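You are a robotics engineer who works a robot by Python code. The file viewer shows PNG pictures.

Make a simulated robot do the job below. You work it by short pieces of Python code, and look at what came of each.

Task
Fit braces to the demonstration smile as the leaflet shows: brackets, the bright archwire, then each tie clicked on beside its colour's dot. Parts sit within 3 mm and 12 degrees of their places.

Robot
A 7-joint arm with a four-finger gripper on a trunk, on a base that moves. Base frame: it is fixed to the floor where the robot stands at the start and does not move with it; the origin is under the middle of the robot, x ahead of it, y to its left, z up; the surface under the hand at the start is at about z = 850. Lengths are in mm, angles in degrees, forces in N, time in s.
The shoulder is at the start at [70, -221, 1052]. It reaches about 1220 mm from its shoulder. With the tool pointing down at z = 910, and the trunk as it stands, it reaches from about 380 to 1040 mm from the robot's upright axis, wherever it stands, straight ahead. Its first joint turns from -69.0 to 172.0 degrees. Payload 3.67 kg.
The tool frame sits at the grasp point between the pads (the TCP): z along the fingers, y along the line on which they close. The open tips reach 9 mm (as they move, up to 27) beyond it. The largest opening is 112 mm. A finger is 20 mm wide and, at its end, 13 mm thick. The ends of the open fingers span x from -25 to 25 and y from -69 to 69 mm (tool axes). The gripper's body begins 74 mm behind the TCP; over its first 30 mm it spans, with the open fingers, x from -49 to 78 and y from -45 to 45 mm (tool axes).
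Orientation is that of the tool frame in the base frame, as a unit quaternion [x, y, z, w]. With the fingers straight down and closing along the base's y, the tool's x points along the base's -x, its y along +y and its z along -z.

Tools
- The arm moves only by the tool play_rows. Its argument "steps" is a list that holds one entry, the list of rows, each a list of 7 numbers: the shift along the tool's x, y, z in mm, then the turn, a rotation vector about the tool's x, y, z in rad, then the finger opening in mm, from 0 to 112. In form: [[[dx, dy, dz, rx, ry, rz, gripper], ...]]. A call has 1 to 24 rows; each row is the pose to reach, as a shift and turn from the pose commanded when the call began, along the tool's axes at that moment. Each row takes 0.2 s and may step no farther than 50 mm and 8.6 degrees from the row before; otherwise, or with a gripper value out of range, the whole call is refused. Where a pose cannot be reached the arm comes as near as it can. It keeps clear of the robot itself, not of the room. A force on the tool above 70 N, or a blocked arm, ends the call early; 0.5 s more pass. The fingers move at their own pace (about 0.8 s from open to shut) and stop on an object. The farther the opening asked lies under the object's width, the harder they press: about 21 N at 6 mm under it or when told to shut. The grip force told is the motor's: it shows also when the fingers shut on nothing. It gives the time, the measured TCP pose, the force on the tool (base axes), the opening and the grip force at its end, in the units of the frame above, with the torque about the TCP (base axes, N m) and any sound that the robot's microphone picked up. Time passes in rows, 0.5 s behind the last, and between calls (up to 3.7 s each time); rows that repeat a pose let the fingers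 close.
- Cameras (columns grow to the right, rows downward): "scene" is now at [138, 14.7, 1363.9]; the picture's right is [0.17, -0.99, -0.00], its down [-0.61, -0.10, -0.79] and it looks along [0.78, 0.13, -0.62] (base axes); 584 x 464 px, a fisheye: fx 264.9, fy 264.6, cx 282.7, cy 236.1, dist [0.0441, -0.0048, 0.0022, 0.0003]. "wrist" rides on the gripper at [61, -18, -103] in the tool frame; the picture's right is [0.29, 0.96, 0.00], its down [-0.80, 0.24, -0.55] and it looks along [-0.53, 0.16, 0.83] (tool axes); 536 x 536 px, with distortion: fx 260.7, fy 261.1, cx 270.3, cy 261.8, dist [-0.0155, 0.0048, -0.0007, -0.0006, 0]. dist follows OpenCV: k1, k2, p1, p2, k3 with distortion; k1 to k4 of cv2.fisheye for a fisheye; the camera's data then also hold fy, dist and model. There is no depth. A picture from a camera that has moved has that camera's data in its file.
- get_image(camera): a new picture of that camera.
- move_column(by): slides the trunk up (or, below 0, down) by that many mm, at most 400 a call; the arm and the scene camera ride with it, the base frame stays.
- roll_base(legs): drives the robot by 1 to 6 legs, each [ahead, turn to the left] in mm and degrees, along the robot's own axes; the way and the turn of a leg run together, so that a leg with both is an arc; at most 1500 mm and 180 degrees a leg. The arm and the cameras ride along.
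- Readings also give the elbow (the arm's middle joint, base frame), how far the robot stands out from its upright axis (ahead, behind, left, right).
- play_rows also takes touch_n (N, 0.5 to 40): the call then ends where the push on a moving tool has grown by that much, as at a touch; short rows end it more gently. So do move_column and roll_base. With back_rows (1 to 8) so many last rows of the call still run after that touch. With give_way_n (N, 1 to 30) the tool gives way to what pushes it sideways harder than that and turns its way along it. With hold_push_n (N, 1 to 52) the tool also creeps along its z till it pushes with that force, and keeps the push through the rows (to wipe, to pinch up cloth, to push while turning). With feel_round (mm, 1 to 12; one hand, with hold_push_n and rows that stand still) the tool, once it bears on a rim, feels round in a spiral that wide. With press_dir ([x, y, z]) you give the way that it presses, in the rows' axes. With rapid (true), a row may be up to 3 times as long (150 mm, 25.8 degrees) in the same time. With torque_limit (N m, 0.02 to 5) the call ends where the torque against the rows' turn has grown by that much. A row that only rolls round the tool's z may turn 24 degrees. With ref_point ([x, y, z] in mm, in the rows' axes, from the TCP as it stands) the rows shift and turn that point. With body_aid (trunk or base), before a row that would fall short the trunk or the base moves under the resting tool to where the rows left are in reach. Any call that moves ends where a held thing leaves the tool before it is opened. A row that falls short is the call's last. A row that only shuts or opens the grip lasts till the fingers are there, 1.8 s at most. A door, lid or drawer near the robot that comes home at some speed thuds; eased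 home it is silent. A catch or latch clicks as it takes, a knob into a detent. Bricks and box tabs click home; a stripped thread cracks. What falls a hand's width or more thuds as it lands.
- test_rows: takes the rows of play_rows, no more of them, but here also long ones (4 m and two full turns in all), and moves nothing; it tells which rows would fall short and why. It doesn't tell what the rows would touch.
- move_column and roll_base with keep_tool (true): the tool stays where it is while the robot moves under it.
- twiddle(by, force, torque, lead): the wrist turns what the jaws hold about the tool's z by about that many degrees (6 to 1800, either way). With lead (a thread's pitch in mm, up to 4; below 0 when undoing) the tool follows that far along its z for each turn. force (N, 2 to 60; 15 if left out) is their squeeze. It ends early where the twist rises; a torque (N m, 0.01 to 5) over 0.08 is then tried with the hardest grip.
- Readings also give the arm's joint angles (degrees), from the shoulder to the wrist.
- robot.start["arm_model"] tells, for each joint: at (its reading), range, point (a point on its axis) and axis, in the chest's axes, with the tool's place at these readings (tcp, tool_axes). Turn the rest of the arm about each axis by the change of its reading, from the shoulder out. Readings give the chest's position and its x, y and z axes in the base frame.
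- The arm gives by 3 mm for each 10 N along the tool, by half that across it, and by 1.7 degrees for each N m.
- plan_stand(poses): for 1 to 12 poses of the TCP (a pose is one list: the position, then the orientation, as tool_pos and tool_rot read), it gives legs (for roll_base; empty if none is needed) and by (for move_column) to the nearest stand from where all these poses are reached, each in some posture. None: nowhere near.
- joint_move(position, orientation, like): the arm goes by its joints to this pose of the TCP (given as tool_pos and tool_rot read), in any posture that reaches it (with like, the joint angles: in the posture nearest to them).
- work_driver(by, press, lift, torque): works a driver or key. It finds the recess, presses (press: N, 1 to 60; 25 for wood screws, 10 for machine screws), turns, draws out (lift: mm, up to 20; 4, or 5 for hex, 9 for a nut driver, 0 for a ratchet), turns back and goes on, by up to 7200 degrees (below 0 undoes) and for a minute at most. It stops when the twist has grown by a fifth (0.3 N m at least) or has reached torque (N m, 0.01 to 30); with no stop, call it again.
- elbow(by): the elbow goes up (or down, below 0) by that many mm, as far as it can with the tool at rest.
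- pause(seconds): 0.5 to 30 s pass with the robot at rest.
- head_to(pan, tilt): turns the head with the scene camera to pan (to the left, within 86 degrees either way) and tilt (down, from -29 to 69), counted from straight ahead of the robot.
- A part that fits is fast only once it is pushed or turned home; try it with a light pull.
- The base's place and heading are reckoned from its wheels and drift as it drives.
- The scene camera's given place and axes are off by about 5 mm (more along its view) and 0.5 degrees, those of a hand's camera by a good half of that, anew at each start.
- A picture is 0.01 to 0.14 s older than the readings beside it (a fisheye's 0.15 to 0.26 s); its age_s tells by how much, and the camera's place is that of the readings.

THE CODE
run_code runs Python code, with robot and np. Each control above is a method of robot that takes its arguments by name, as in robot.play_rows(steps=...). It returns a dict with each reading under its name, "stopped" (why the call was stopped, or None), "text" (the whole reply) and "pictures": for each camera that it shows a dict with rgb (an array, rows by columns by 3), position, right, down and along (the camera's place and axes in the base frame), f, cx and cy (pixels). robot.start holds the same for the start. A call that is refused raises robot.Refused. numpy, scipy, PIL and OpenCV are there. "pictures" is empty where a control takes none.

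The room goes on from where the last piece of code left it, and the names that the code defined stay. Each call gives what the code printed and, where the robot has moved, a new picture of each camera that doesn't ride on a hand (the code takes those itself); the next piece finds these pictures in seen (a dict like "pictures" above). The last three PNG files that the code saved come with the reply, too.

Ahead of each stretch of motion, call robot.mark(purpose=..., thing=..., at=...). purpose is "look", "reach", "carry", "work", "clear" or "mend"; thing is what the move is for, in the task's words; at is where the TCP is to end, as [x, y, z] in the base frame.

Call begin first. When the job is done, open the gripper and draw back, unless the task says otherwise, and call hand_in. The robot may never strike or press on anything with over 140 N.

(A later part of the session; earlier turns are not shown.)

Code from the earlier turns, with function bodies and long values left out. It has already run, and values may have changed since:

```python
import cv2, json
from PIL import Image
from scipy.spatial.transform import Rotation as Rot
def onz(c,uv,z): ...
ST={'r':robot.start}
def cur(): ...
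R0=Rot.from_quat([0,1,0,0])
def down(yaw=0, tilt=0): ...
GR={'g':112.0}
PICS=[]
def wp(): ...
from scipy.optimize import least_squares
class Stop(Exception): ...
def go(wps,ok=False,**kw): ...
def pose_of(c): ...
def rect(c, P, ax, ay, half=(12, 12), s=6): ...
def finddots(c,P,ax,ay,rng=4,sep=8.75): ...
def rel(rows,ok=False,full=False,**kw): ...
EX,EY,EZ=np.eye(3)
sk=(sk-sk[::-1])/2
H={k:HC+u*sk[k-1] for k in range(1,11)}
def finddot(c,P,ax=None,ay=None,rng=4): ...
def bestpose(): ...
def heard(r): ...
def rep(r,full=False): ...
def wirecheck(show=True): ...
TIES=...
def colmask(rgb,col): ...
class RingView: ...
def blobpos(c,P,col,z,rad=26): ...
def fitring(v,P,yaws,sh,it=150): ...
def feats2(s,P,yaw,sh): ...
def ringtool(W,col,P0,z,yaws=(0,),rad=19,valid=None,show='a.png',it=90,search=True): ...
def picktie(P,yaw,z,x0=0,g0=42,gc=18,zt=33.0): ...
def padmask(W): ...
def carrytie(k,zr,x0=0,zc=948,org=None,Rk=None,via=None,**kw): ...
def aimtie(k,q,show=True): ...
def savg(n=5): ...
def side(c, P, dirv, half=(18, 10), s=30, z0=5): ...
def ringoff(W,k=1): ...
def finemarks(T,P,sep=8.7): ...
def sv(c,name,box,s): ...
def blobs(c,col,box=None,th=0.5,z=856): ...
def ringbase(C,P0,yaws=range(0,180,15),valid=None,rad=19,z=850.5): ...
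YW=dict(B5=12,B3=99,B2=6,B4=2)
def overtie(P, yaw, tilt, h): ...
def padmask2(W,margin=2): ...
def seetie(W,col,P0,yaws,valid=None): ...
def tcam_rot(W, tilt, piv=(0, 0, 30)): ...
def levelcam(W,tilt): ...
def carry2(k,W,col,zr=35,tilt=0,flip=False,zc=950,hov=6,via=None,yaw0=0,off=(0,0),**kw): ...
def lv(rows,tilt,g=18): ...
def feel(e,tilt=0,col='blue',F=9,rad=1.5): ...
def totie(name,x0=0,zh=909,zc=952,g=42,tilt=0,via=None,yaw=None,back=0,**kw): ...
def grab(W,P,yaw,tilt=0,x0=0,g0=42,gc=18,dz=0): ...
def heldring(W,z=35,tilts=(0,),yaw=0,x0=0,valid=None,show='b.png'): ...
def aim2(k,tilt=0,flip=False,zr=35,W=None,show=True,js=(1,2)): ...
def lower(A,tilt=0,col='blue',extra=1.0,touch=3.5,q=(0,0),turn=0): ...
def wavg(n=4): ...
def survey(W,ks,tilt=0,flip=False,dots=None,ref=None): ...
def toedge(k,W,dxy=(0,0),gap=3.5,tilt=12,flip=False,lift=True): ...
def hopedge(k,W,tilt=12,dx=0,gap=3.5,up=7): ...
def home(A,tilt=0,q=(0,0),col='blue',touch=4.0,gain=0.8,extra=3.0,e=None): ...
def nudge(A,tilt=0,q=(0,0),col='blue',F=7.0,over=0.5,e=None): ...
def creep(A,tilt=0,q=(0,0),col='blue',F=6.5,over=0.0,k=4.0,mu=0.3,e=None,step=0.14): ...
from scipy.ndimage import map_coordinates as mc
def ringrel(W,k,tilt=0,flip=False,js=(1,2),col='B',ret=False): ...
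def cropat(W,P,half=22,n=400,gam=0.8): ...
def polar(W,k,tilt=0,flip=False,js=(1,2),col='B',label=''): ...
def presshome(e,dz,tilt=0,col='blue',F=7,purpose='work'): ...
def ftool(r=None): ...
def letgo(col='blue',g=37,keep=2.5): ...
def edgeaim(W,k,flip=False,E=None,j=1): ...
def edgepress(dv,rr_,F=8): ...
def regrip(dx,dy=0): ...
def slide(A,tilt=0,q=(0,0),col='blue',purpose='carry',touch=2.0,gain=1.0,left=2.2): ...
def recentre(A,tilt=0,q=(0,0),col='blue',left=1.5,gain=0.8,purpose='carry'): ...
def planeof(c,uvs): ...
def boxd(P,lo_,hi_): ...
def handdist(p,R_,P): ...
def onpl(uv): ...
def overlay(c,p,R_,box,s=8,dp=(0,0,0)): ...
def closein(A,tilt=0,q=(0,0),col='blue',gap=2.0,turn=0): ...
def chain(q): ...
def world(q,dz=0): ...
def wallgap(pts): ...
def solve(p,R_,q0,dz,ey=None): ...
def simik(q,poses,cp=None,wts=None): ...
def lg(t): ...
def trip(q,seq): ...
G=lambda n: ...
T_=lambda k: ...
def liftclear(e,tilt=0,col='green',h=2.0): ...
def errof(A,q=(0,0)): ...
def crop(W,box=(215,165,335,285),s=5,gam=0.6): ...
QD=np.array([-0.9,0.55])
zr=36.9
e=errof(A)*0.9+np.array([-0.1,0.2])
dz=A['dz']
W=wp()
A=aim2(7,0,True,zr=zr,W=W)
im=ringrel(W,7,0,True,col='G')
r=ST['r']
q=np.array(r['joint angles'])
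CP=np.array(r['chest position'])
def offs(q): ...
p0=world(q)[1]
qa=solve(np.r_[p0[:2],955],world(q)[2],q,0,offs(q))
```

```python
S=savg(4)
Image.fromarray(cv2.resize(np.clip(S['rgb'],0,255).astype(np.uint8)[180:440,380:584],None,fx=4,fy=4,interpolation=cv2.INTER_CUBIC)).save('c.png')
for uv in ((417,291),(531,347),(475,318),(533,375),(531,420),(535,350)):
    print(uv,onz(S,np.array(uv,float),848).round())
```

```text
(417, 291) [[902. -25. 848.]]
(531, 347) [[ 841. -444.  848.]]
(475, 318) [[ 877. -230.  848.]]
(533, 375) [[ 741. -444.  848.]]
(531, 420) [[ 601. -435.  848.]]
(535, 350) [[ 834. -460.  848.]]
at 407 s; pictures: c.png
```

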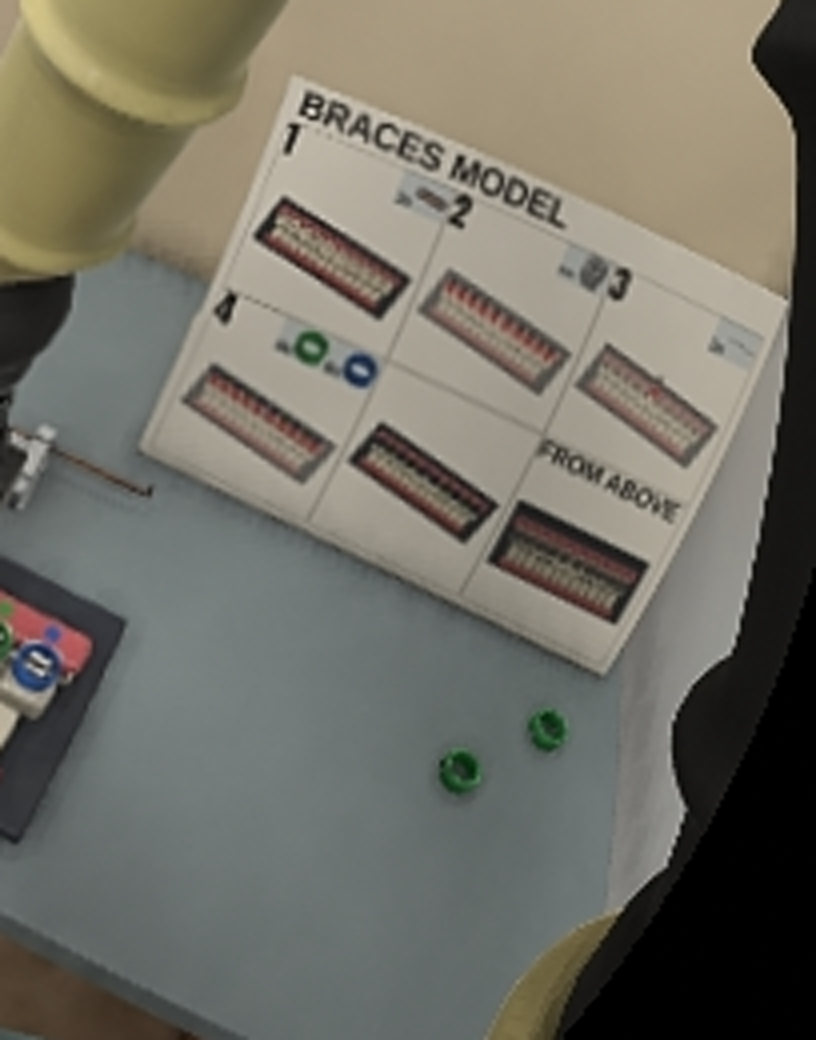

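```python
letgo('green')
def jsim(qa,qb):
    ps=[world(qa+(qb-qa)*s) for s in np.linspace(0,1,11)]
    print('like',qb.round(),'gap',round(min(wallgap(x[0]) for x in ps)),'tcp',[x[1].round().tolist() for x in ps[::2]])
def lift_to(z,g,toward,thing='green tie',at=None):
    p,r_=bestpose(); u=np.r_[np.array(toward)-p[:2],0]; u/=np.linalg.norm(u)
    robot.mark(purpose='reach',thing=thing,at=at)
    b=p+u*6; b[2]=z
    r=go([(p+[0,0,22],r_,GR['g']),(b,r_,g)],org=(p,r_))
    if heard(r): raise Stop(heard(r))
    return r
r=lift_to(952,42,TIES['G3'],at=[*TIES['G3'],883.8])
q=np.array(r['joint angles']); CP=np.array(r['chest position']); CH=Rot.from_matrix(np.array(r['chest axes']).T)
tg=np.r_[TIES['G3'],916.0]; Rk=down(YW['G3']); qb=solve(tg,Rk,q,0,0); jsim(q,qb)
ps=[world(q+(qb-q)*s) for s in np.linspace(0,1,21)]
assert min(wallgap(x[0]) for x in ps)>140 and all(x[1][2]>945 for x in ps if x[1][1]>-60)
r=robot.joint_move(position=tg.tolist(),orientation=Rk.as_quat().tolist(),like=qb.tolist()); rep(r); print(r['elbow'],r['joint angles'],r['chest position'])
W=wavg(3); W['rgb']=np.clip(W['rgb'],0,255)
P,y_=seetie(W,'G',TIES['G3'],[YW['G3']+d for d in (-20,-10,0,10,20)],padmask2(W))
Image.fromarray(cv2.resize(W['rgb'].astype(np.uint8),None,fx=1.6,fy=1.6)).save('a.png')
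```

```text
t 407.8 p [657.6, 127.2, 912.4] F [0.8, -0.4, 0.2] open 37.0 grip 0.1  
t 409.1 p [658.4, 120.7, 953.0] F [0.1, 0.4, 0.0] open 41.9 grip 0.2  
like [160.  16. -37. 139.  -0. -16.  72.] gap 165 tcp [[660.0, 122.0, 953.0], [705.0, 44.0, 958.0], [732.0, -40.0, 956.0], [739.0, -127.0, 948.0], [726.0, -213.0, 934.0], [694.0, -292.0, 916.0]]
t 411.6 p [694.9, -291.9, 916.1] F [0.1, -0.4, -0.1] open 41.9 grip 0.0  
[533.9, -237.4, 1588.2] [160.1, 15.6, -36.7, 138.5, 0.9, -16.6, 70.8] [150.1, 25.8, 1133.2]
ring [ 694.45 -291.15  849.5 ] yaw -90.8 cost [60.4 55.6 54.2 55.9 64.  58.9]
at 412 s; pictures: scene, b.png, a.png
```

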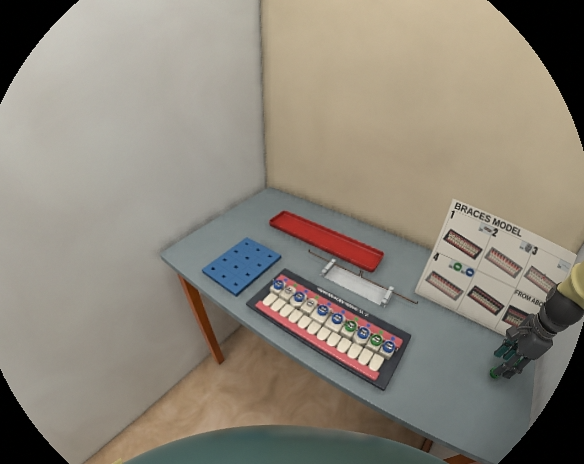

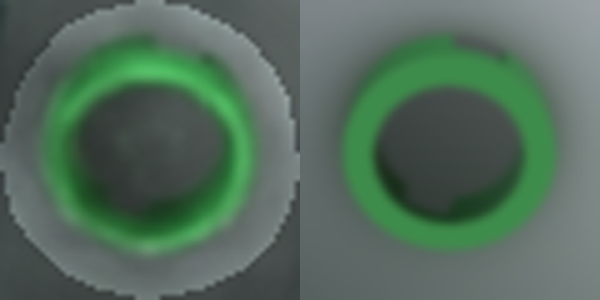

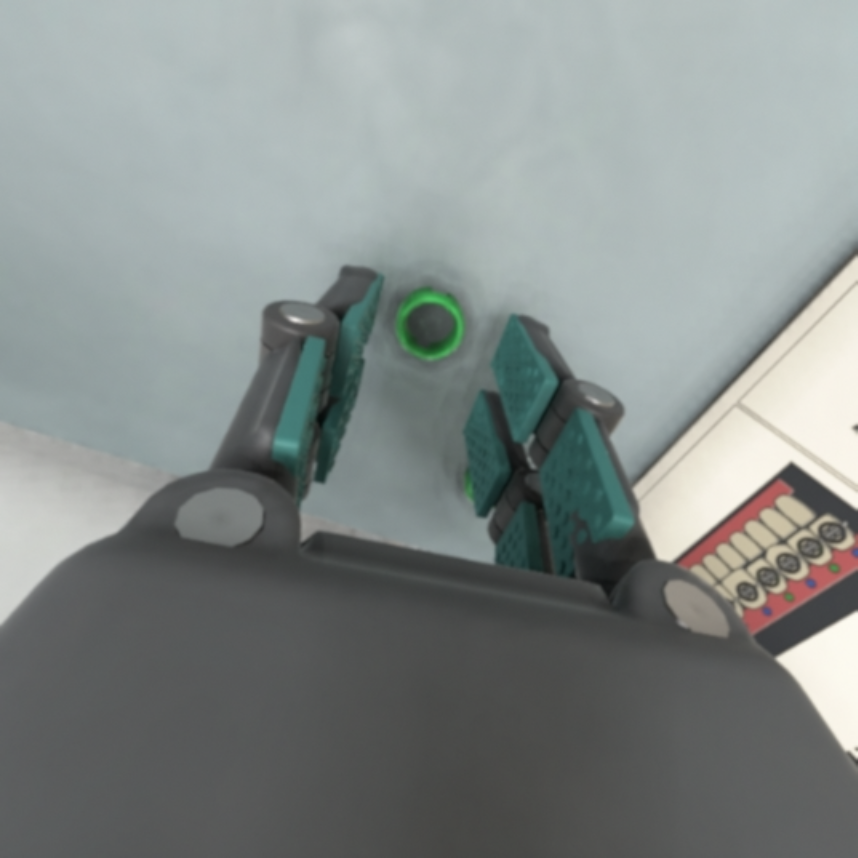

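```python
robot.mark(purpose='reach',thing='green tie',at=[float(P[0]),float(P[1]),883.4])
Wg=grab(W,P,-90.7,dz=-0.4)
print(pose_of(Wg)[0])
zr=pose_of(Wg)[0][2]-848.2
o=heldring(Wg,zr,(-4,0,4))
Image.fromarray(crop(Wg,(225,175,315,275),6)).save('a.png')
r=ST['r']; q=np.array(r['joint angles']); CP=np.array(r['chest position']); CH=Rot.from_matrix(np.array(r['chest axes']).T)
print(r['elbow']); trip(q,[T_(4),G('G4'),T_(2)]); trip(q,[T_(2),G('G4'),T_(4)])
```

```text
shift [ 0.7   0.26 33.13] turn [-0.13 -0.29  0.19]
t 413.7 p [692.5, -292.0, 883.6] F [0.05, -0.04, 0.19] open 25.9 grip 20.1  
[ 692.4  -291.18  883.43]
-4 [-1.15  0.1  35.23] 1.8 62.6
0 [-1.02  0.14 35.23] 1.2 65.7
4 [-0.71  0.08 35.23] 0.7 74.8
[566.3, -245.4, 1566.2]
   t4 elbow [ 423.  153. 1532.] min gap elbow 199 max y 153 [154. -27.  15. 121.  34. -30. 114.] j1max 163
   G4 elbow [ 568. -316. 1546.] min gap elbow 126 max y 150 [158.  26. -39. 128. -12. -19.  54.] j1max 163
   t2 elbow [ 408.  190. 1505.] min gap elbow 127 max y 190 [153. -32.  15. 112.  35. -36. 119.] j1max 164
   t2 elbow [ 409.  190. 1505.] min gap elbow 200 max y 190 [153. -32.  15. 112.  35. -36. 119.] j1max 163
   G4 elbow [ 568. -316. 1547.] min gap elbow 126 max y 187 [158.  26. -39. 128. -12. -19.  54.] j1max 163
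   t4 elbow [ 422.  154. 1532.] min gap elbow 128 max y 154 [154. -27.  15. 121.  35. -31. 114.] j1max 164
at 414 s; pictures: scene, b.png, a.png
```

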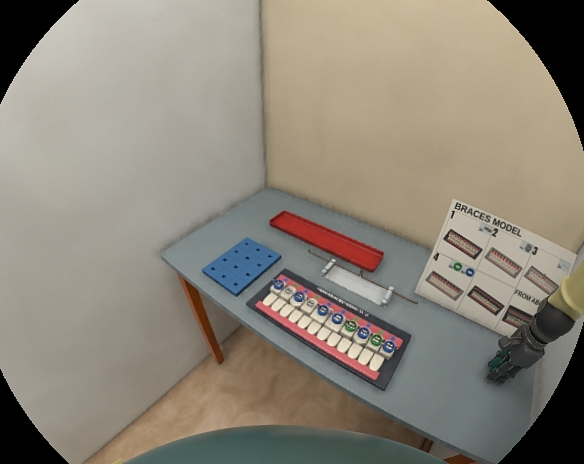

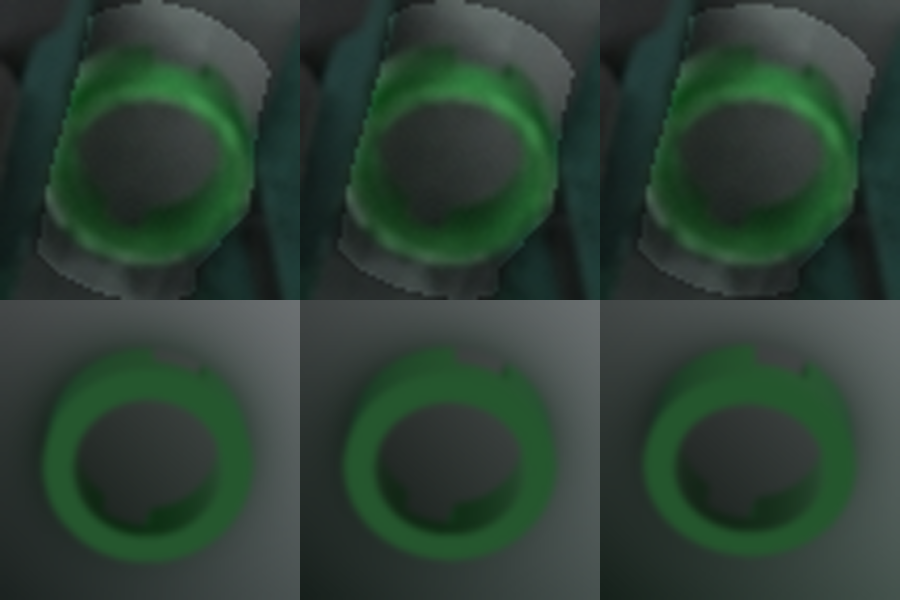

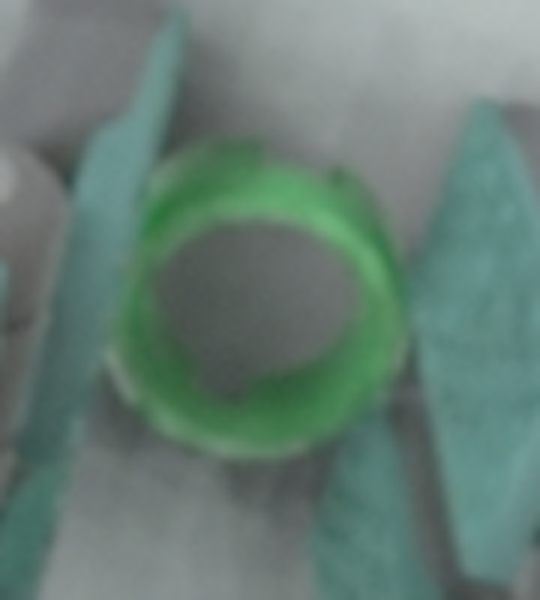

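```python
def aim3(k,zr=35,W=None,show=True):
    # flipped hand, only one neighbour's dot in view
    W=wp() if W is None else W; T=levelcam(W,0); p,r=pose_of(W)
    zt=p[2]-875.3-0.25; h0=r.inv().apply(H[k]-p); Y=33.2
    L1=-(sk[k-1]-sk[k-2])
    d1=finddot(T,[h0[0]+L1,h0[1]+Y,zt+3.2],rng=6); d1=finddot(T,[*d1['P'][:2],zt+3.2])
    yaw=(r*R0.inv()).as_euler('ZYX',degrees=True)[0]; sl=np.radians(yaw+97.8+0.45)
    hx=d1['P'][0]-L1+0.15+sl*Y; hy=d1['P'][1]-sl*L1-Y
    m=finddots(T,[hx,hy,zt-12],EX,EY,2); mf=finemarks(T,[hx,hy,zt-12])
    print('zt %.2f'%zt,'pose',h0[:2].round(1),'dots',np.round([hx,hy],2),d1['n'],'slope %.2f'%np.degrees(sl),'marks',m['P'][:2],mf.round(2),'sep %.2f sc %.2f'%(m['sep'],m['score']))
    if show:
        a=cv2.resize(W['rgb'][20:310,170:400],None,fx=3,fy=3,interpolation=cv2.INTER_CUBIC)
        b=cv2.resize(m['im'],(435,435),interpolation=cv2.INTER_CUBIC); Image.fromarray(np.hstack([a,np.vstack([b,b*0])])).save('a.png')
    return dict(dots=np.array([hx,hy]),marks=m['P'][:2],fine=mf,zt=zt,slope=np.degrees(sl),dz=zt-2-zr,sc=m['score'],sep=m['sep'])
# check on stored pictures of teeth 9 and 7
for i,c in enumerate(PICS):
    p,_=pose_of(c)
    if i>=229 and c['open']<27 and c['open']>25 and p[0]<665 and 910<p[2]<930 and i not in range(237,247):
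        k=9 if p[1]<80 else 7
        aim2(k,0,True,W=c,show=False); aim3(k,W=c,show=False)
        if k==7 and p[2]<920: break
zr=35.2
r=carry2(2,Wg,'green',zr=zr,flip=True,hov=5,zc=952,off=(-1.2,0),yaw0=0.6)
print(r['elbow'],r['joint angles'])
A=aim3(2,zr=zr); print(errof(A),A['dz'])
```

```text
zt 54.06 vis 53.98 pose [-1.2  0.3] dots [-1.26 -1.3 ] (36, 36) slope 1.21 marks [-1.44 -1.49] [-1.43 -1.32] sep 7.90 sc 0.46 tilt [-0.01 -0.12]
zt 53.81 pose [-1.2  0.3] dots [-1.29 -1.36] 36 slope 1.21 marks [-1.36 -1.49] [-1.35 -1.35] sep 8.02 sc 0.46
zt 48.36 vis 48.41 pose [0.6 2.3] dots [0.19 0.97] (36, 36) slope 1.23 marks [0.44 0.47] [0.46 0.57] sep 8.75 sc 0.90 tilt [ 0.06 -0.18]
zt 48.11 pose [0.6 2.3] dots [0.14 0.93] 36 slope 1.16 marks [0.58 0.43] [0.58 0.53] sep 8.75 sc 0.90
zt 38.57 vis 38.27 pose [-1.5  3.9] dots [-1.44  1.43] (36, 36) slope 1.25 marks [-1.19  1.11] [-1.18  0.88] sep 8.88 sc 0.74 tilt [-0.01 -0.16]
zt 38.32 pose [-1.5  3.9] dots [-1.62  1.5 ] 36 slope 1.09 marks [-1.12  1.12] [-1.13  0.87] sep 8.75 sc 0.74
zt 36.57 vis 36.44 pose [-1.2  2.3] dots [-1.81  0.29] (36, 36) slope 1.28 marks [-1.43 -0.03] [-1.45 -0.24] sep 9.13 sc 0.70 tilt [ 0.01 -0.1 ]
zt 36.32 pose [-1.2  2.3] dots [-1.94  0.32] 36 slope 1.12 marks [-1.38 -0.05] [-1.36 -0.27] sep 9.00 sc 0.70
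zt 38.24 vis 38.12 pose [-2.1  2.4] dots [-2.05  0.58] (36, 36) slope 1.28 marks [-1.67  0.45] [-1.63  0.15] sep 9.00 sc 0.67 tilt [ 0.04 -0.15]
zt 37.99 pose [-2.1  2.4] dots [-2.2   0.62] 36 slope 1.10 marks [-1.57  0.49] [-1.54  0.13] sep 9.00 sc 0.67
zt 36.62 vis 36.55 pose [-0.9  2.4] dots [-0.79  0.57] (36, 36) slope 1.21 marks [-0.48  0.32] [-0.51 -0.01] sep 9.25 sc 0.68 tilt [ 0.01 -0.1 ]
zt 36.37 pose [-0.9  2.4] dots [-0.87  0.54] 36 slope 1.14 marks [-0.37  0.29] [-0.4  -0.03] sep 9.25 sc 0.68
zt 38.07 vis 38.70 pose [-0.1  1.4] dots [-0.69 -0.51] (36, 36) slope 1.33 marks [-0.25 -0.57] [-0.26 -0.83] sep 8.88 sc 0.72 tilt [-0.02 -0.15]
zt 37.82 pose [-0.1  1.4] dots [-0.75 -0.53] 36 slope 1.10 marks [ 0.   -0.66] [ 0.01 -0.89] sep 8.75 sc 0.72
zt 36.84 vis 36.67 pose [-1.2  1.5] dots [-1.42  0.22] (36, 36) slope 1.25 marks [-1.17 -0.15] [-1.15 -0.32] sep 9.00 sc 0.67 tilt [ 0.01 -0.18]
zt 36.59 pose [-1.2  1.5] dots [-1.54  0.24] 36 slope 1.14 marks [-1.1  -0.14] [-1.07 -0.34] sep 9.00 sc 0.67
zt 53.69 vis 53.21 pose [0.5 4. ] dots [-0.82  2.53] (36, 36) slope -2.28 marks [-0.64  1.85] [-0.67  2.  ] sep 8.65 sc 0.80 tilt [0.15 0.26]
zt 53.44 pose [0.5 4. ] dots [-0.92  2.53] 36 slope -2.29 marks [-0.67  1.85] [-0.67  2.  ] sep 8.64 sc 0.80
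zt 49.57 vis 49.40 pose [ 0.2 -0.1] dots [-0.47 -0.75] (36, 36) slope -2.18 marks [-0.22 -1.06] [-0.28 -1.17] sep 8.64 sc 0.74 tilt [0.19 0.24]
zt 49.32 pose [ 0.2 -0.1] dots [-0.6  -0.71] 36 slope -2.31 marks [-0.23 -1.08] [-0.21 -1.18] sep 8.76 sc 0.74
zt 46.75 vis 45.68 pose [-0.9  2.6] dots [-1.7   1.26] (36, 36) slope -2.18 marks [-1.7   1.01] [-1.66  0.86] sep 9.26 sc 0.63 tilt [0.17 0.27]
zt 46.50 pose [-0.9  2.6] dots [-1.96  1.43] 36 slope -2.30 marks [-1.83  1.06] [-1.79  0.9 ] sep 9.26 sc 0.63
zt 42.09 vis 40.88 pose [0.7 1.9] dots [-0.17  0.08] (36, 36) slope -2.19 marks [-0.17 -0.29] [-0.17 -0.45] sep 8.75 sc 0.66 tilt [0.15 0.26]
zt 41.84 pose [0.7 1.9] dots [-0.47  0.28] 36 slope -2.31 marks [-0.34 -0.28] [-0.33 -0.41] sep 8.88 sc 0.66
t 418.3 p [689.6, 322.3, 924.6] F [-0.6, 0.2, 0.1] open 25.9 grip 20.8  
[532.5, 81.5, 1531.3] [146.2, -13.4, 27.3, 112.0, -9.4, -32.3, 155.9]
zt 49.40 pose [-3.4 -3. ] dots [-4.69 -2.74] 36 slope 0.79 marks [-4.12 -2.68] [-4.14 -2.89] sep 8.63 sc 0.64
[-3.57 -3.04] 12.20091943885852
at 418 s; pictures: scene, a.png
```

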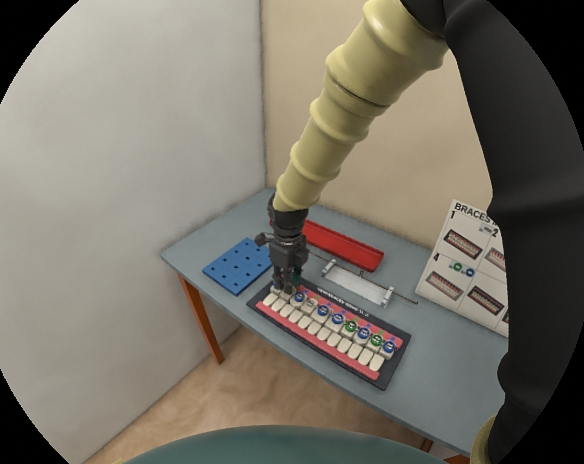

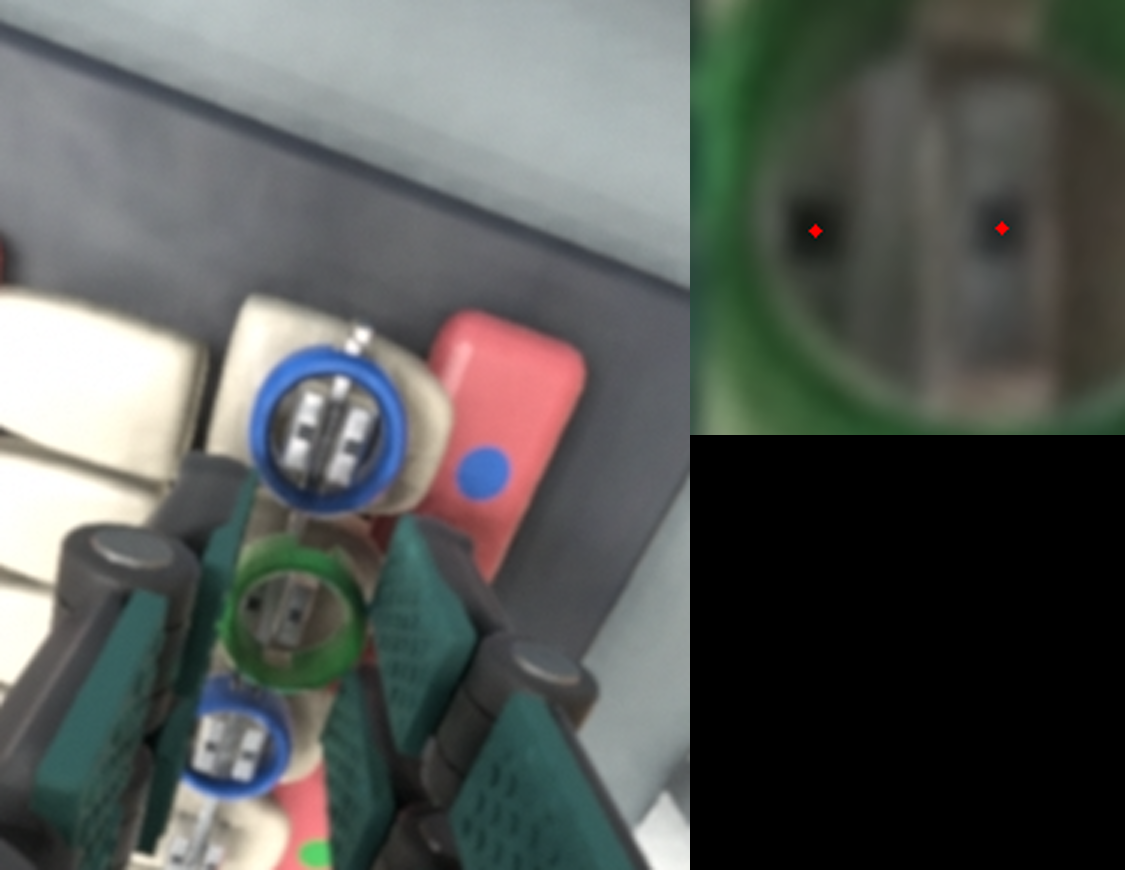

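```python
e0=errof(A)*0.93
A2=dict(A); A2['dots']=QD+e0
r=closein(A2,0,col='green',gap=1.7)
A=aim3(2,zr=zr); print(errof(A),A['dz'], 'expected', e0/0.93-e0)
```

```text
closein [-3.32 -2.83] 0.5009194388585201
t 419.2 p [686.8, 316.9, 926.4] F [0.5, -0.2, -1.5] open 25.9 grip 20.5  
zt 51.15 pose [ 2.4 -0.9] dots [-0.63 -0.55] 36 slope 0.84 marks [-0.44 -0.74] [-0.48 -0.76] sep 8.63 sc 0.59
[ 0.21 -0.93] 13.948603443463568 expected [-0.25 -0.21]
at 419 s; pictures: scene, a.png
```

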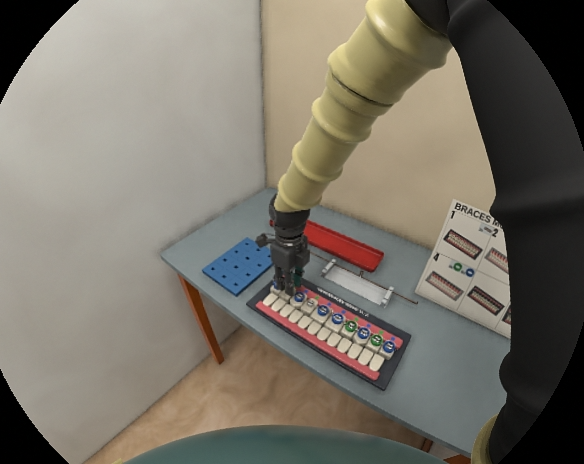

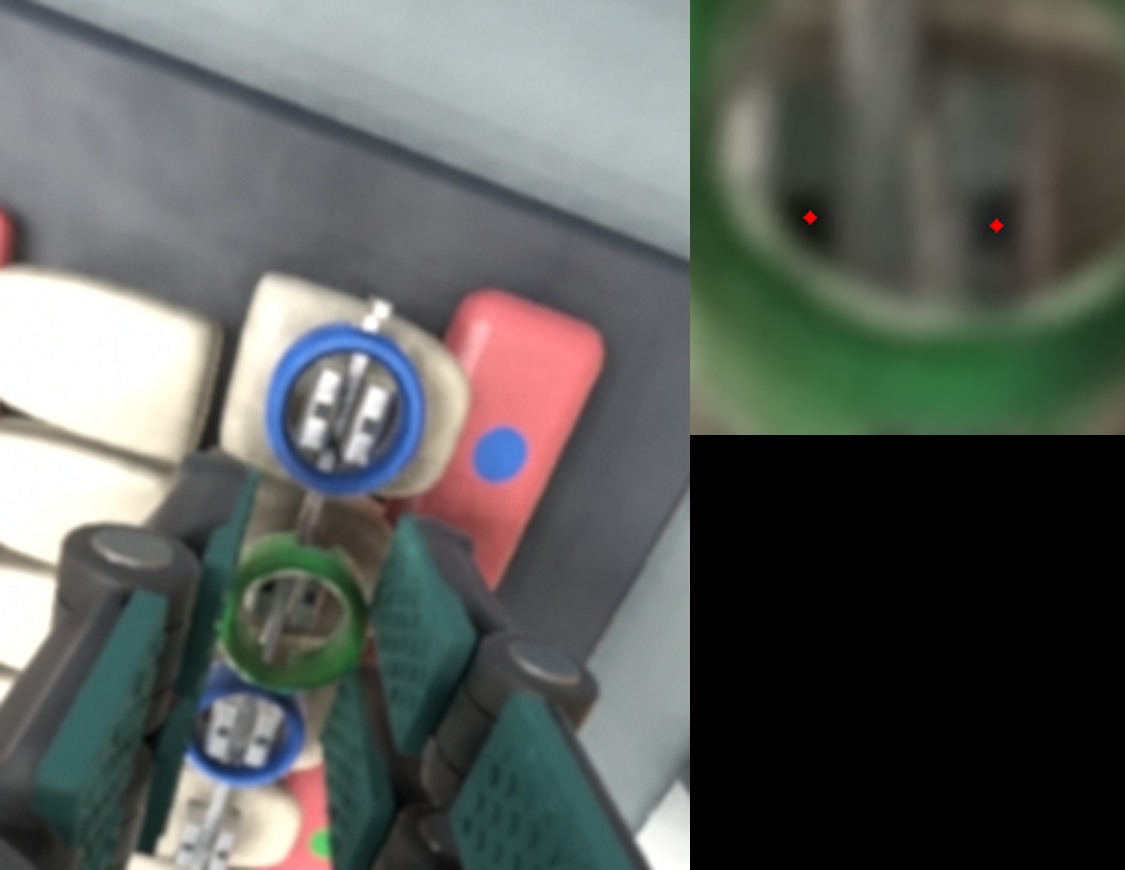

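```python
A['dz']=13.3
r=slide(A,0,col='green',gain=0.7,left=2.2,touch=2.5)
W=wp(); A=aim3(2,zr=zr,W=W); print(errof(A),A['dz'],ftool())
```

```text
e [ 0.15 -0.65] dz 13.3
t 421.4 p [685.6, 317.8, 919.5] F [-0.6, 0.2, -0.1] open 25.9 grip 20.7 STOP stopped in row 8: the force on the tool changed  
zt 44.22 pose [1.7 0.1] dots [-0.42 -0.17] 36 slope 0.81 marks [ 0.02 -0.3 ] [-0.03 -0.44] sep 9.25 sc 0.49
[ 0.59 -0.57] 7.02079879166881 [ 0.12 -0.62  0.1 ]
at 421 s; pictures: scene, a.png
```

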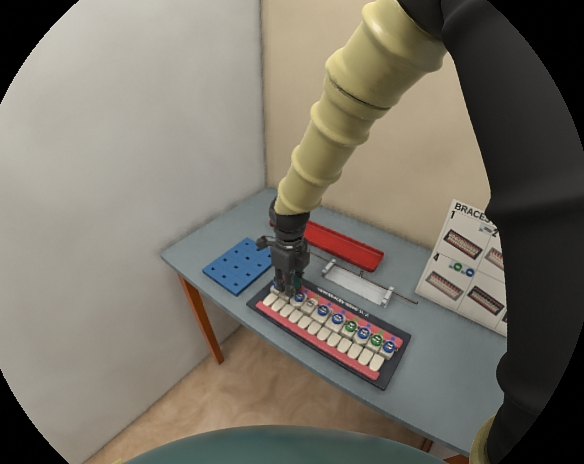

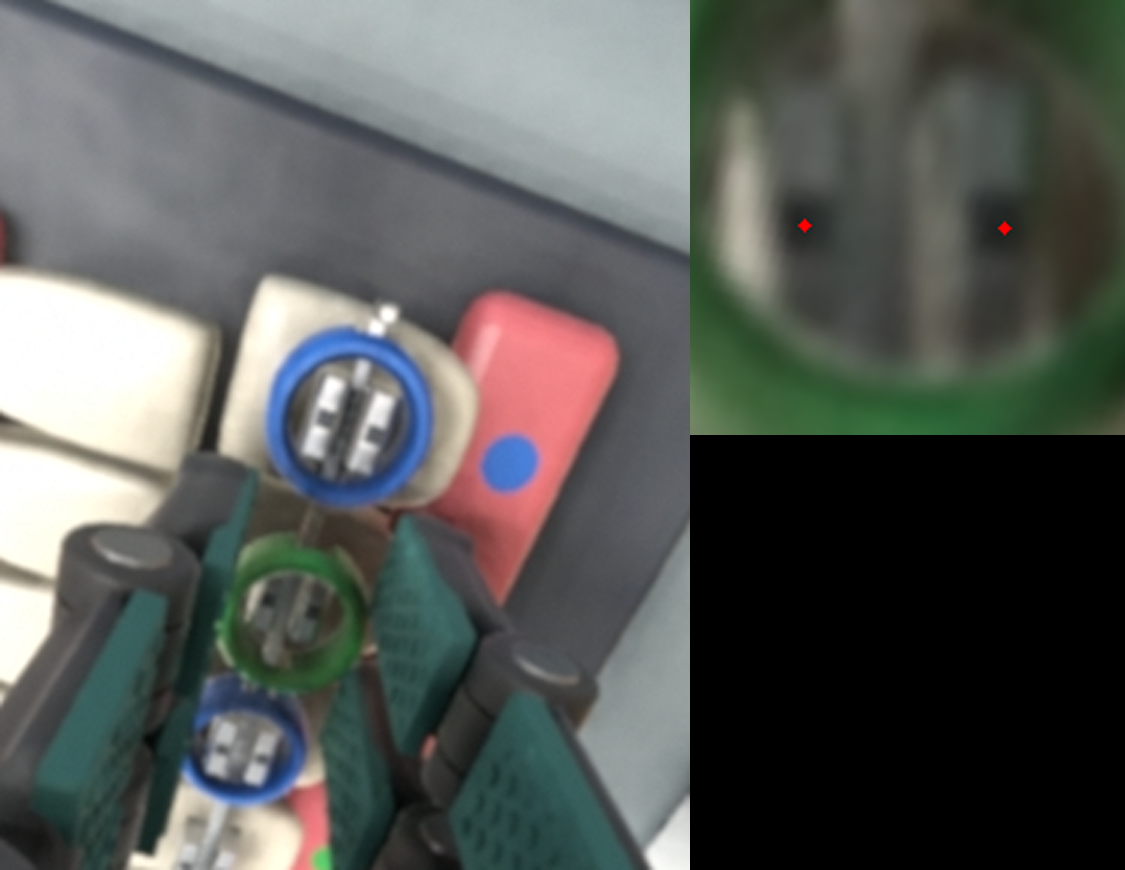

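```python
e=np.array([0.4,-0.45]); dz=A['dz']
robot.mark(purpose='carry',thing='green tie',at=(cur()[0]+cur()[1].apply([e[0],e[1],dz])).round(1).tolist())
r=rel(lv([(e[0],e[1],z) for z in (0.4,1.5,2.8,4.0,dz-2.1)],0),touch_n=3.0)
W=wp(); A=aim3(2,zr=zr,W=W); print(errof(A),A['dz'],ftool())
```

```text
t 422.8 p [687.5, 318.0, 914.2] F [-0.3, -1.2, -0.4] open 25.9 grip 20.1  
zt 38.71 pose [ 1.4 -0.9] dots [-1.18 -0.35] 36 slope 0.69 marks [-0.87 -0.6 ] [-0.82 -0.95] sep 8.75 sc 0.55
[-0.22 -0.93] 1.5068626599796033 [-1.23 -0.14  0.4 ]
at 423 s; pictures: scene, a.png
```

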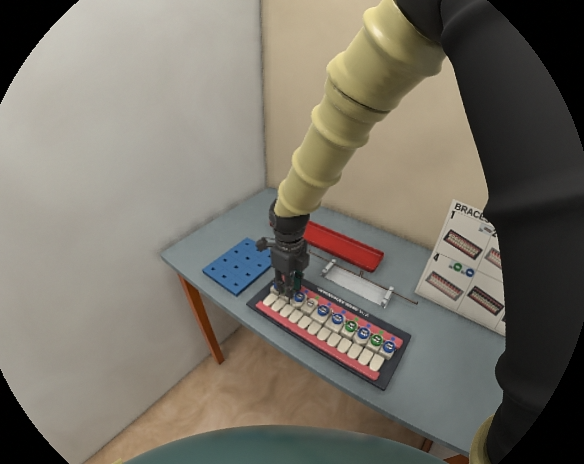

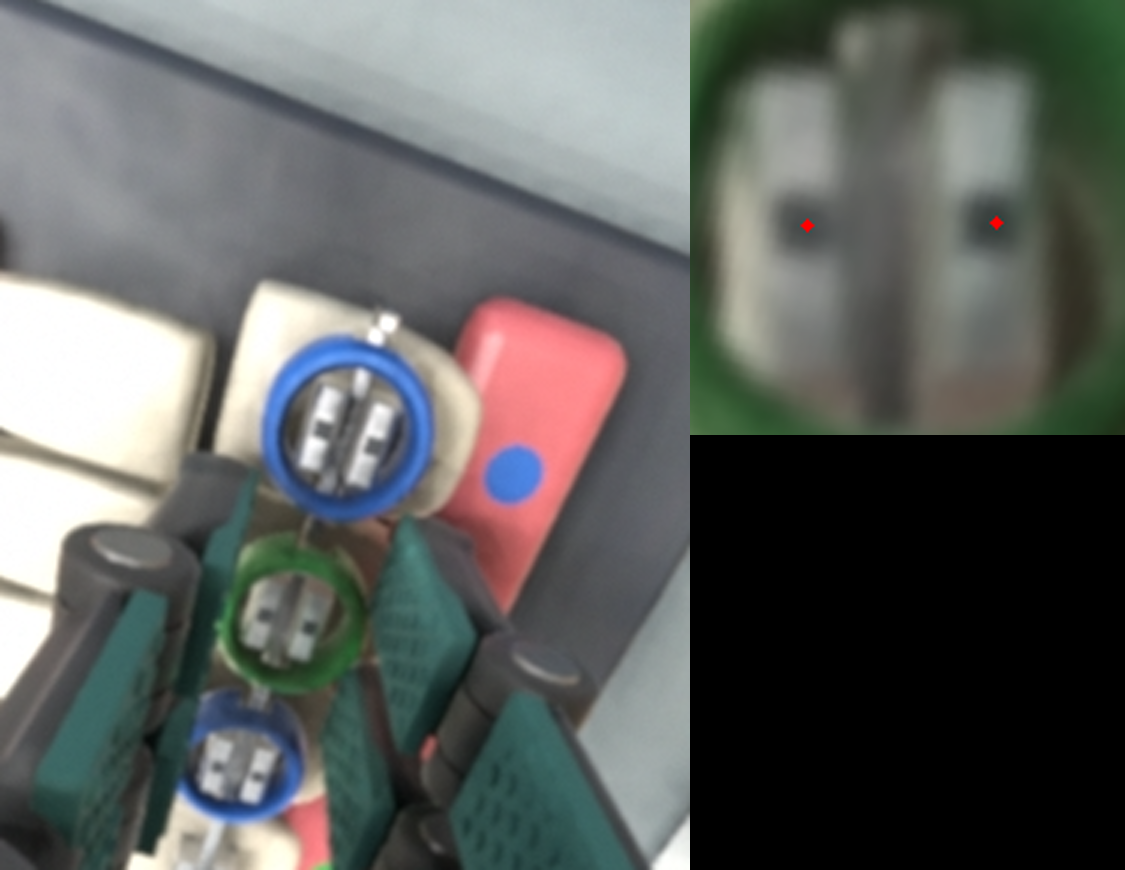

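```python
r=presshome((-0.42,-0.72),1.8,0,col='green',F=9.5)
W=wp(); A=aim3(2,zr=zr,W=W); print(errof(A),A['dz'],ftool())
def ringrel3(W,k):
    import io,contextlib
    with contextlib.redirect_stdout(io.StringIO()): A_=aim3(k,W=W,show=False)
    T=levelcam(W,0); P=np.r_[0.5*(A_['marks']+A_['fine']),A_['zt']-12]
    im=rect(T,P,EX,EY,(18,18),10)
    bl_=cv2.GaussianBlur(np.log(np.clip(im[...,1],5,300)/np.clip(im[...,0],5,300)),(0,0),2); pts=[]
    for a in np.arange(-60,61,5):
        rr=np.arange(7.5,12.8,0.05); v=mc(bl_,[180+10*rr*np.cos(np.radians(a)),180+10*rr*np.sin(np.radians(a))],order=1); t=np.argmax(np.gradient(v)); pts.append((rr[t]*np.cos(np.radians(a)),rr[t]*np.sin(np.radians(a))))
    pts=np.array(pts); f=least_squares(lambda x:np.hypot(*(pts-x).T)-10.8,[0,0],loss='soft_l1',f_scale=0.15)
    print('k',k,'marks',P.round(2),'dots',A_['dots'].round(2),'ring-marks',f.x.round(2),round(float(np.std(f.fun)),2))
    Image.fromarray(cv2.resize((255*(np.clip(im,0,255)/255)**0.55).astype(np.uint8),None,fx=2,fy=2)).save('b.png')
ringrel3(W,2)
```

```text
t 424.1 p [685.7, 317.6, 911.6] F [-0.16, 1.68, 6.02] open 25.9 grip 20.4  
zt 36.34 pose [1.6 0.9] dots [-0.51  0.43] 36 slope 0.69 marks [-0.07  0.68] [-0.06  0.05] sep 9.75 sc 0.52
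[ 0.39 -0.12] -0.860064812731892 [ 1.68 -0.36 -6.01]
k 2 marks [-0.07  0.37 24.34] dots [-0.51  0.43] ring-marks [-0.14 -0.6 ] 0.14
at 424 s; pictures: scene, a.png, b.png
```

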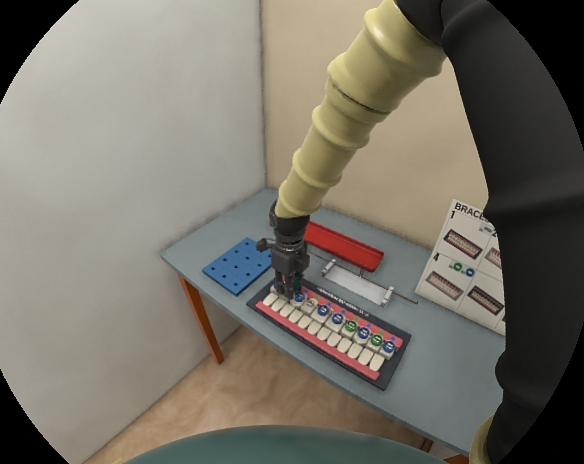

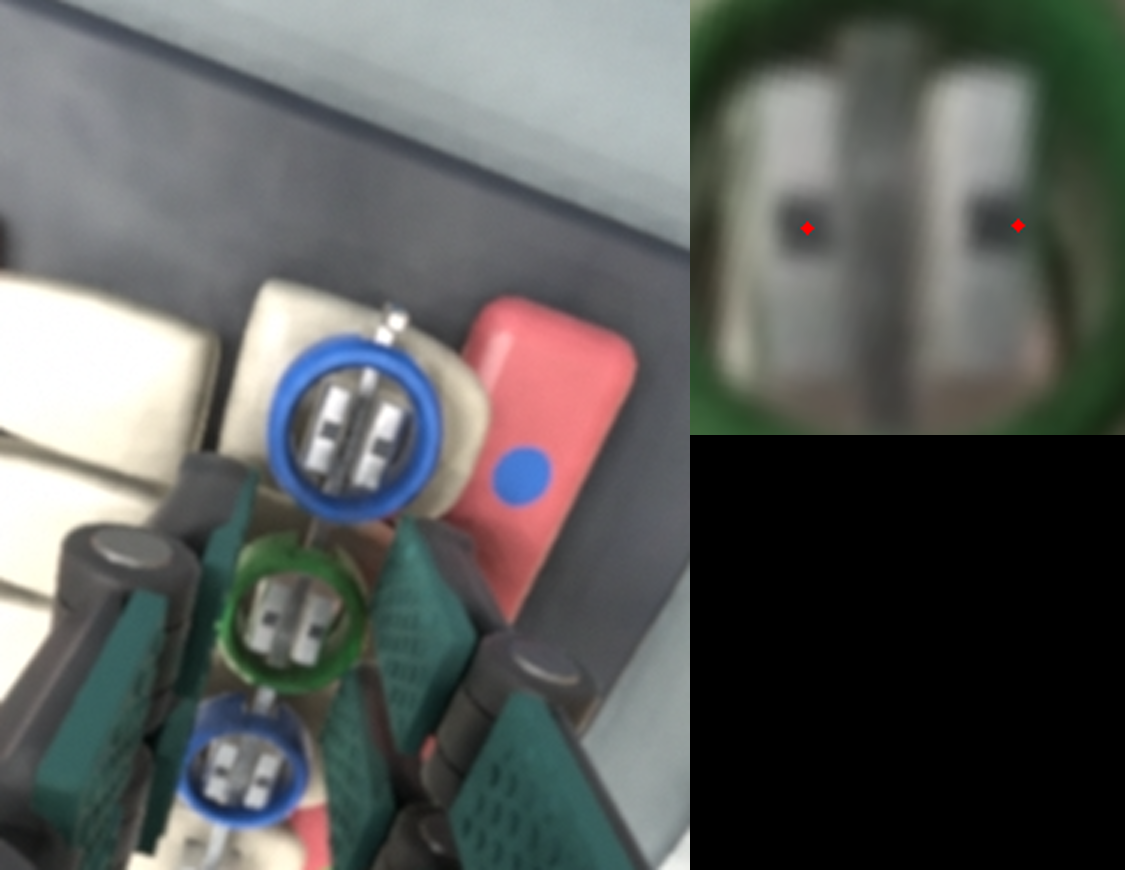

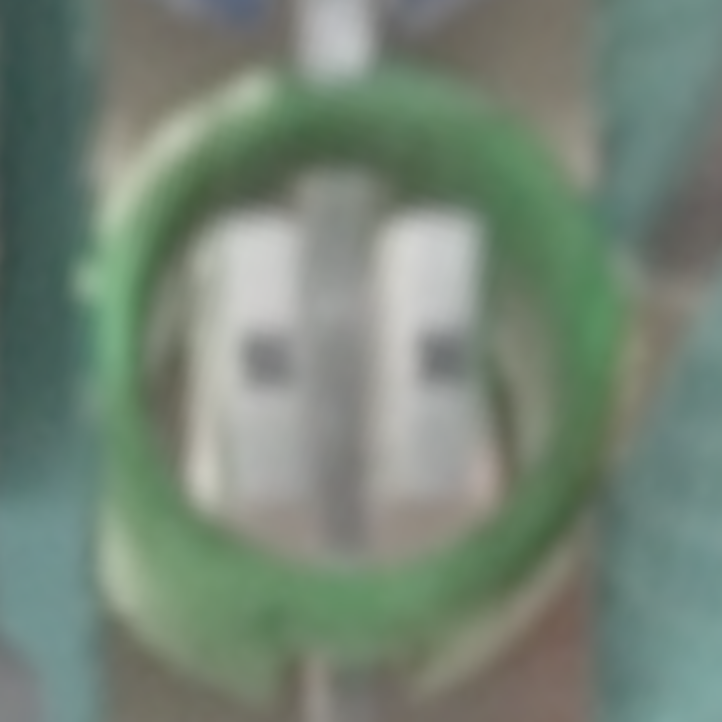

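```python
robot.mark(purpose='work',thing='green tie',at=cur()[0].round(1).tolist())
r=rel([(x,-0.15,z,18) for x,z in ((0.6,0.0),(1.2,0.2),(1.6,0.6),(1.9,1.0),(2.1,1.4),(2.2,1.5),(2.2,1.5))])
W=wp(); A=aim3(2,zr=zr,W=W); print(errof(A),A['dz'],ftool()); ringrel3(W,2)
```

```text
t 425.6 p [686.7, 318.3, 910.8] F [0.0, -3.3, 10.6] open 25.9 grip 20.3  
zt 36.25 pose [1.7 0.7] dots [-1.23  0.31] 36 slope 0.74 marks [-0.79  0.44] [-0.83 -0.06] sep 9.25 sc 0.55
[-0.21 -0.08] -0.9527704388745661 [ -3.28   0.48 -10.59]
k 2 marks [-0.81  0.19 24.25] dots [-1.23  0.31] ring-marks [ 0.63 -0.21] 0.13
at 426 s; pictures: scene, a.png, b.png
```

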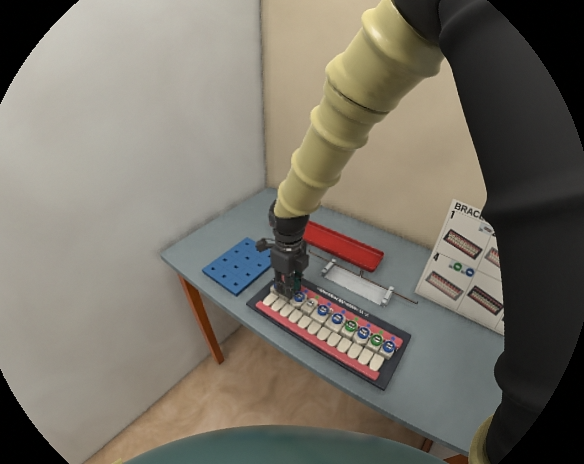

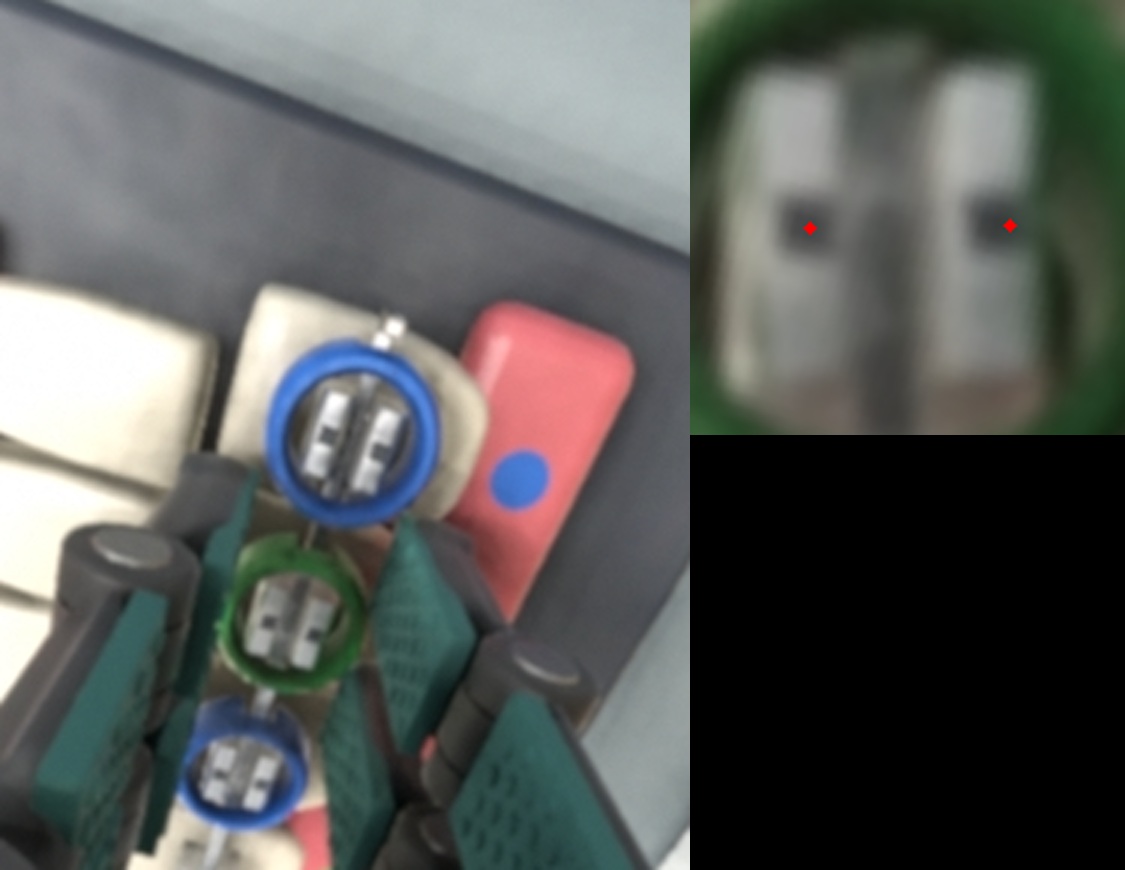

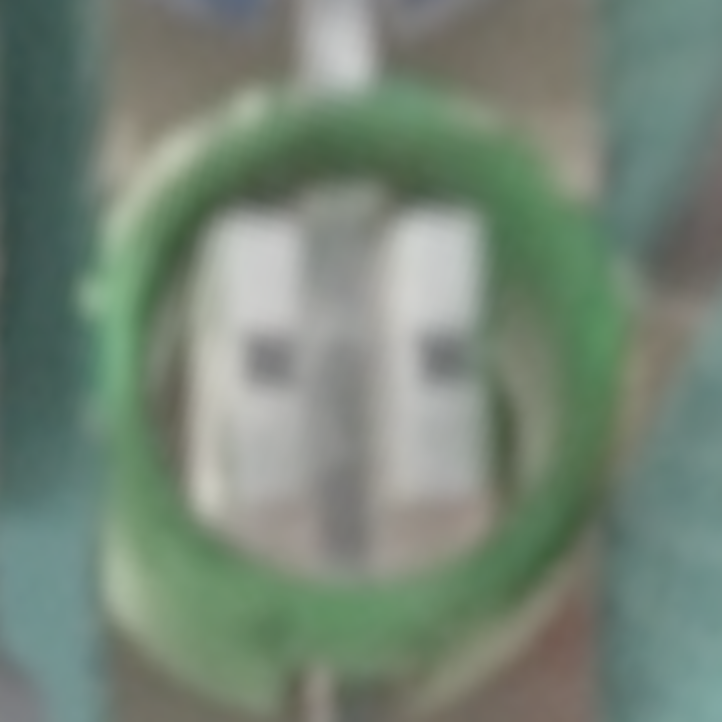

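```python
robot.mark(purpose='mend',thing='green tie',at=(cur()[0]+[0,0,1.3]).round(1).tolist())
r=rel([(-1.0,0.05,-2.6,18),(-1.4,0.05,-4.0,18),(-2.2,0.05,-4.7,18),(-2.2,0.05,-4.7,18),(-2.2,0.05,-4.7,18)])
W=wp(); A=aim3(2,zr=34.3,W=W); print(errof(A),A['dz'],ftool()); ringrel3(W,2)
```

```text
t 426.7 p [684.4, 318.5, 911.5] F [0.95, -0.36, 0.31] open 25.9 grip 20.4  
zt 36.50 pose [2.  2.2] dots [-1.09  1.68] 36 slope 0.79 marks [-0.78  1.62] [-0.76  1.25] sep 9.13 sc 0.58
[-0.14  1.22] 0.196715134702643 [-0.23  0.99 -0.31]
k 2 marks [-0.77  1.43 24.5 ] dots [-1.09  1.68] ring-marks [ 0.51 -1.37] 0.11
at 427 s; pictures: scene, a.png, b.png
```

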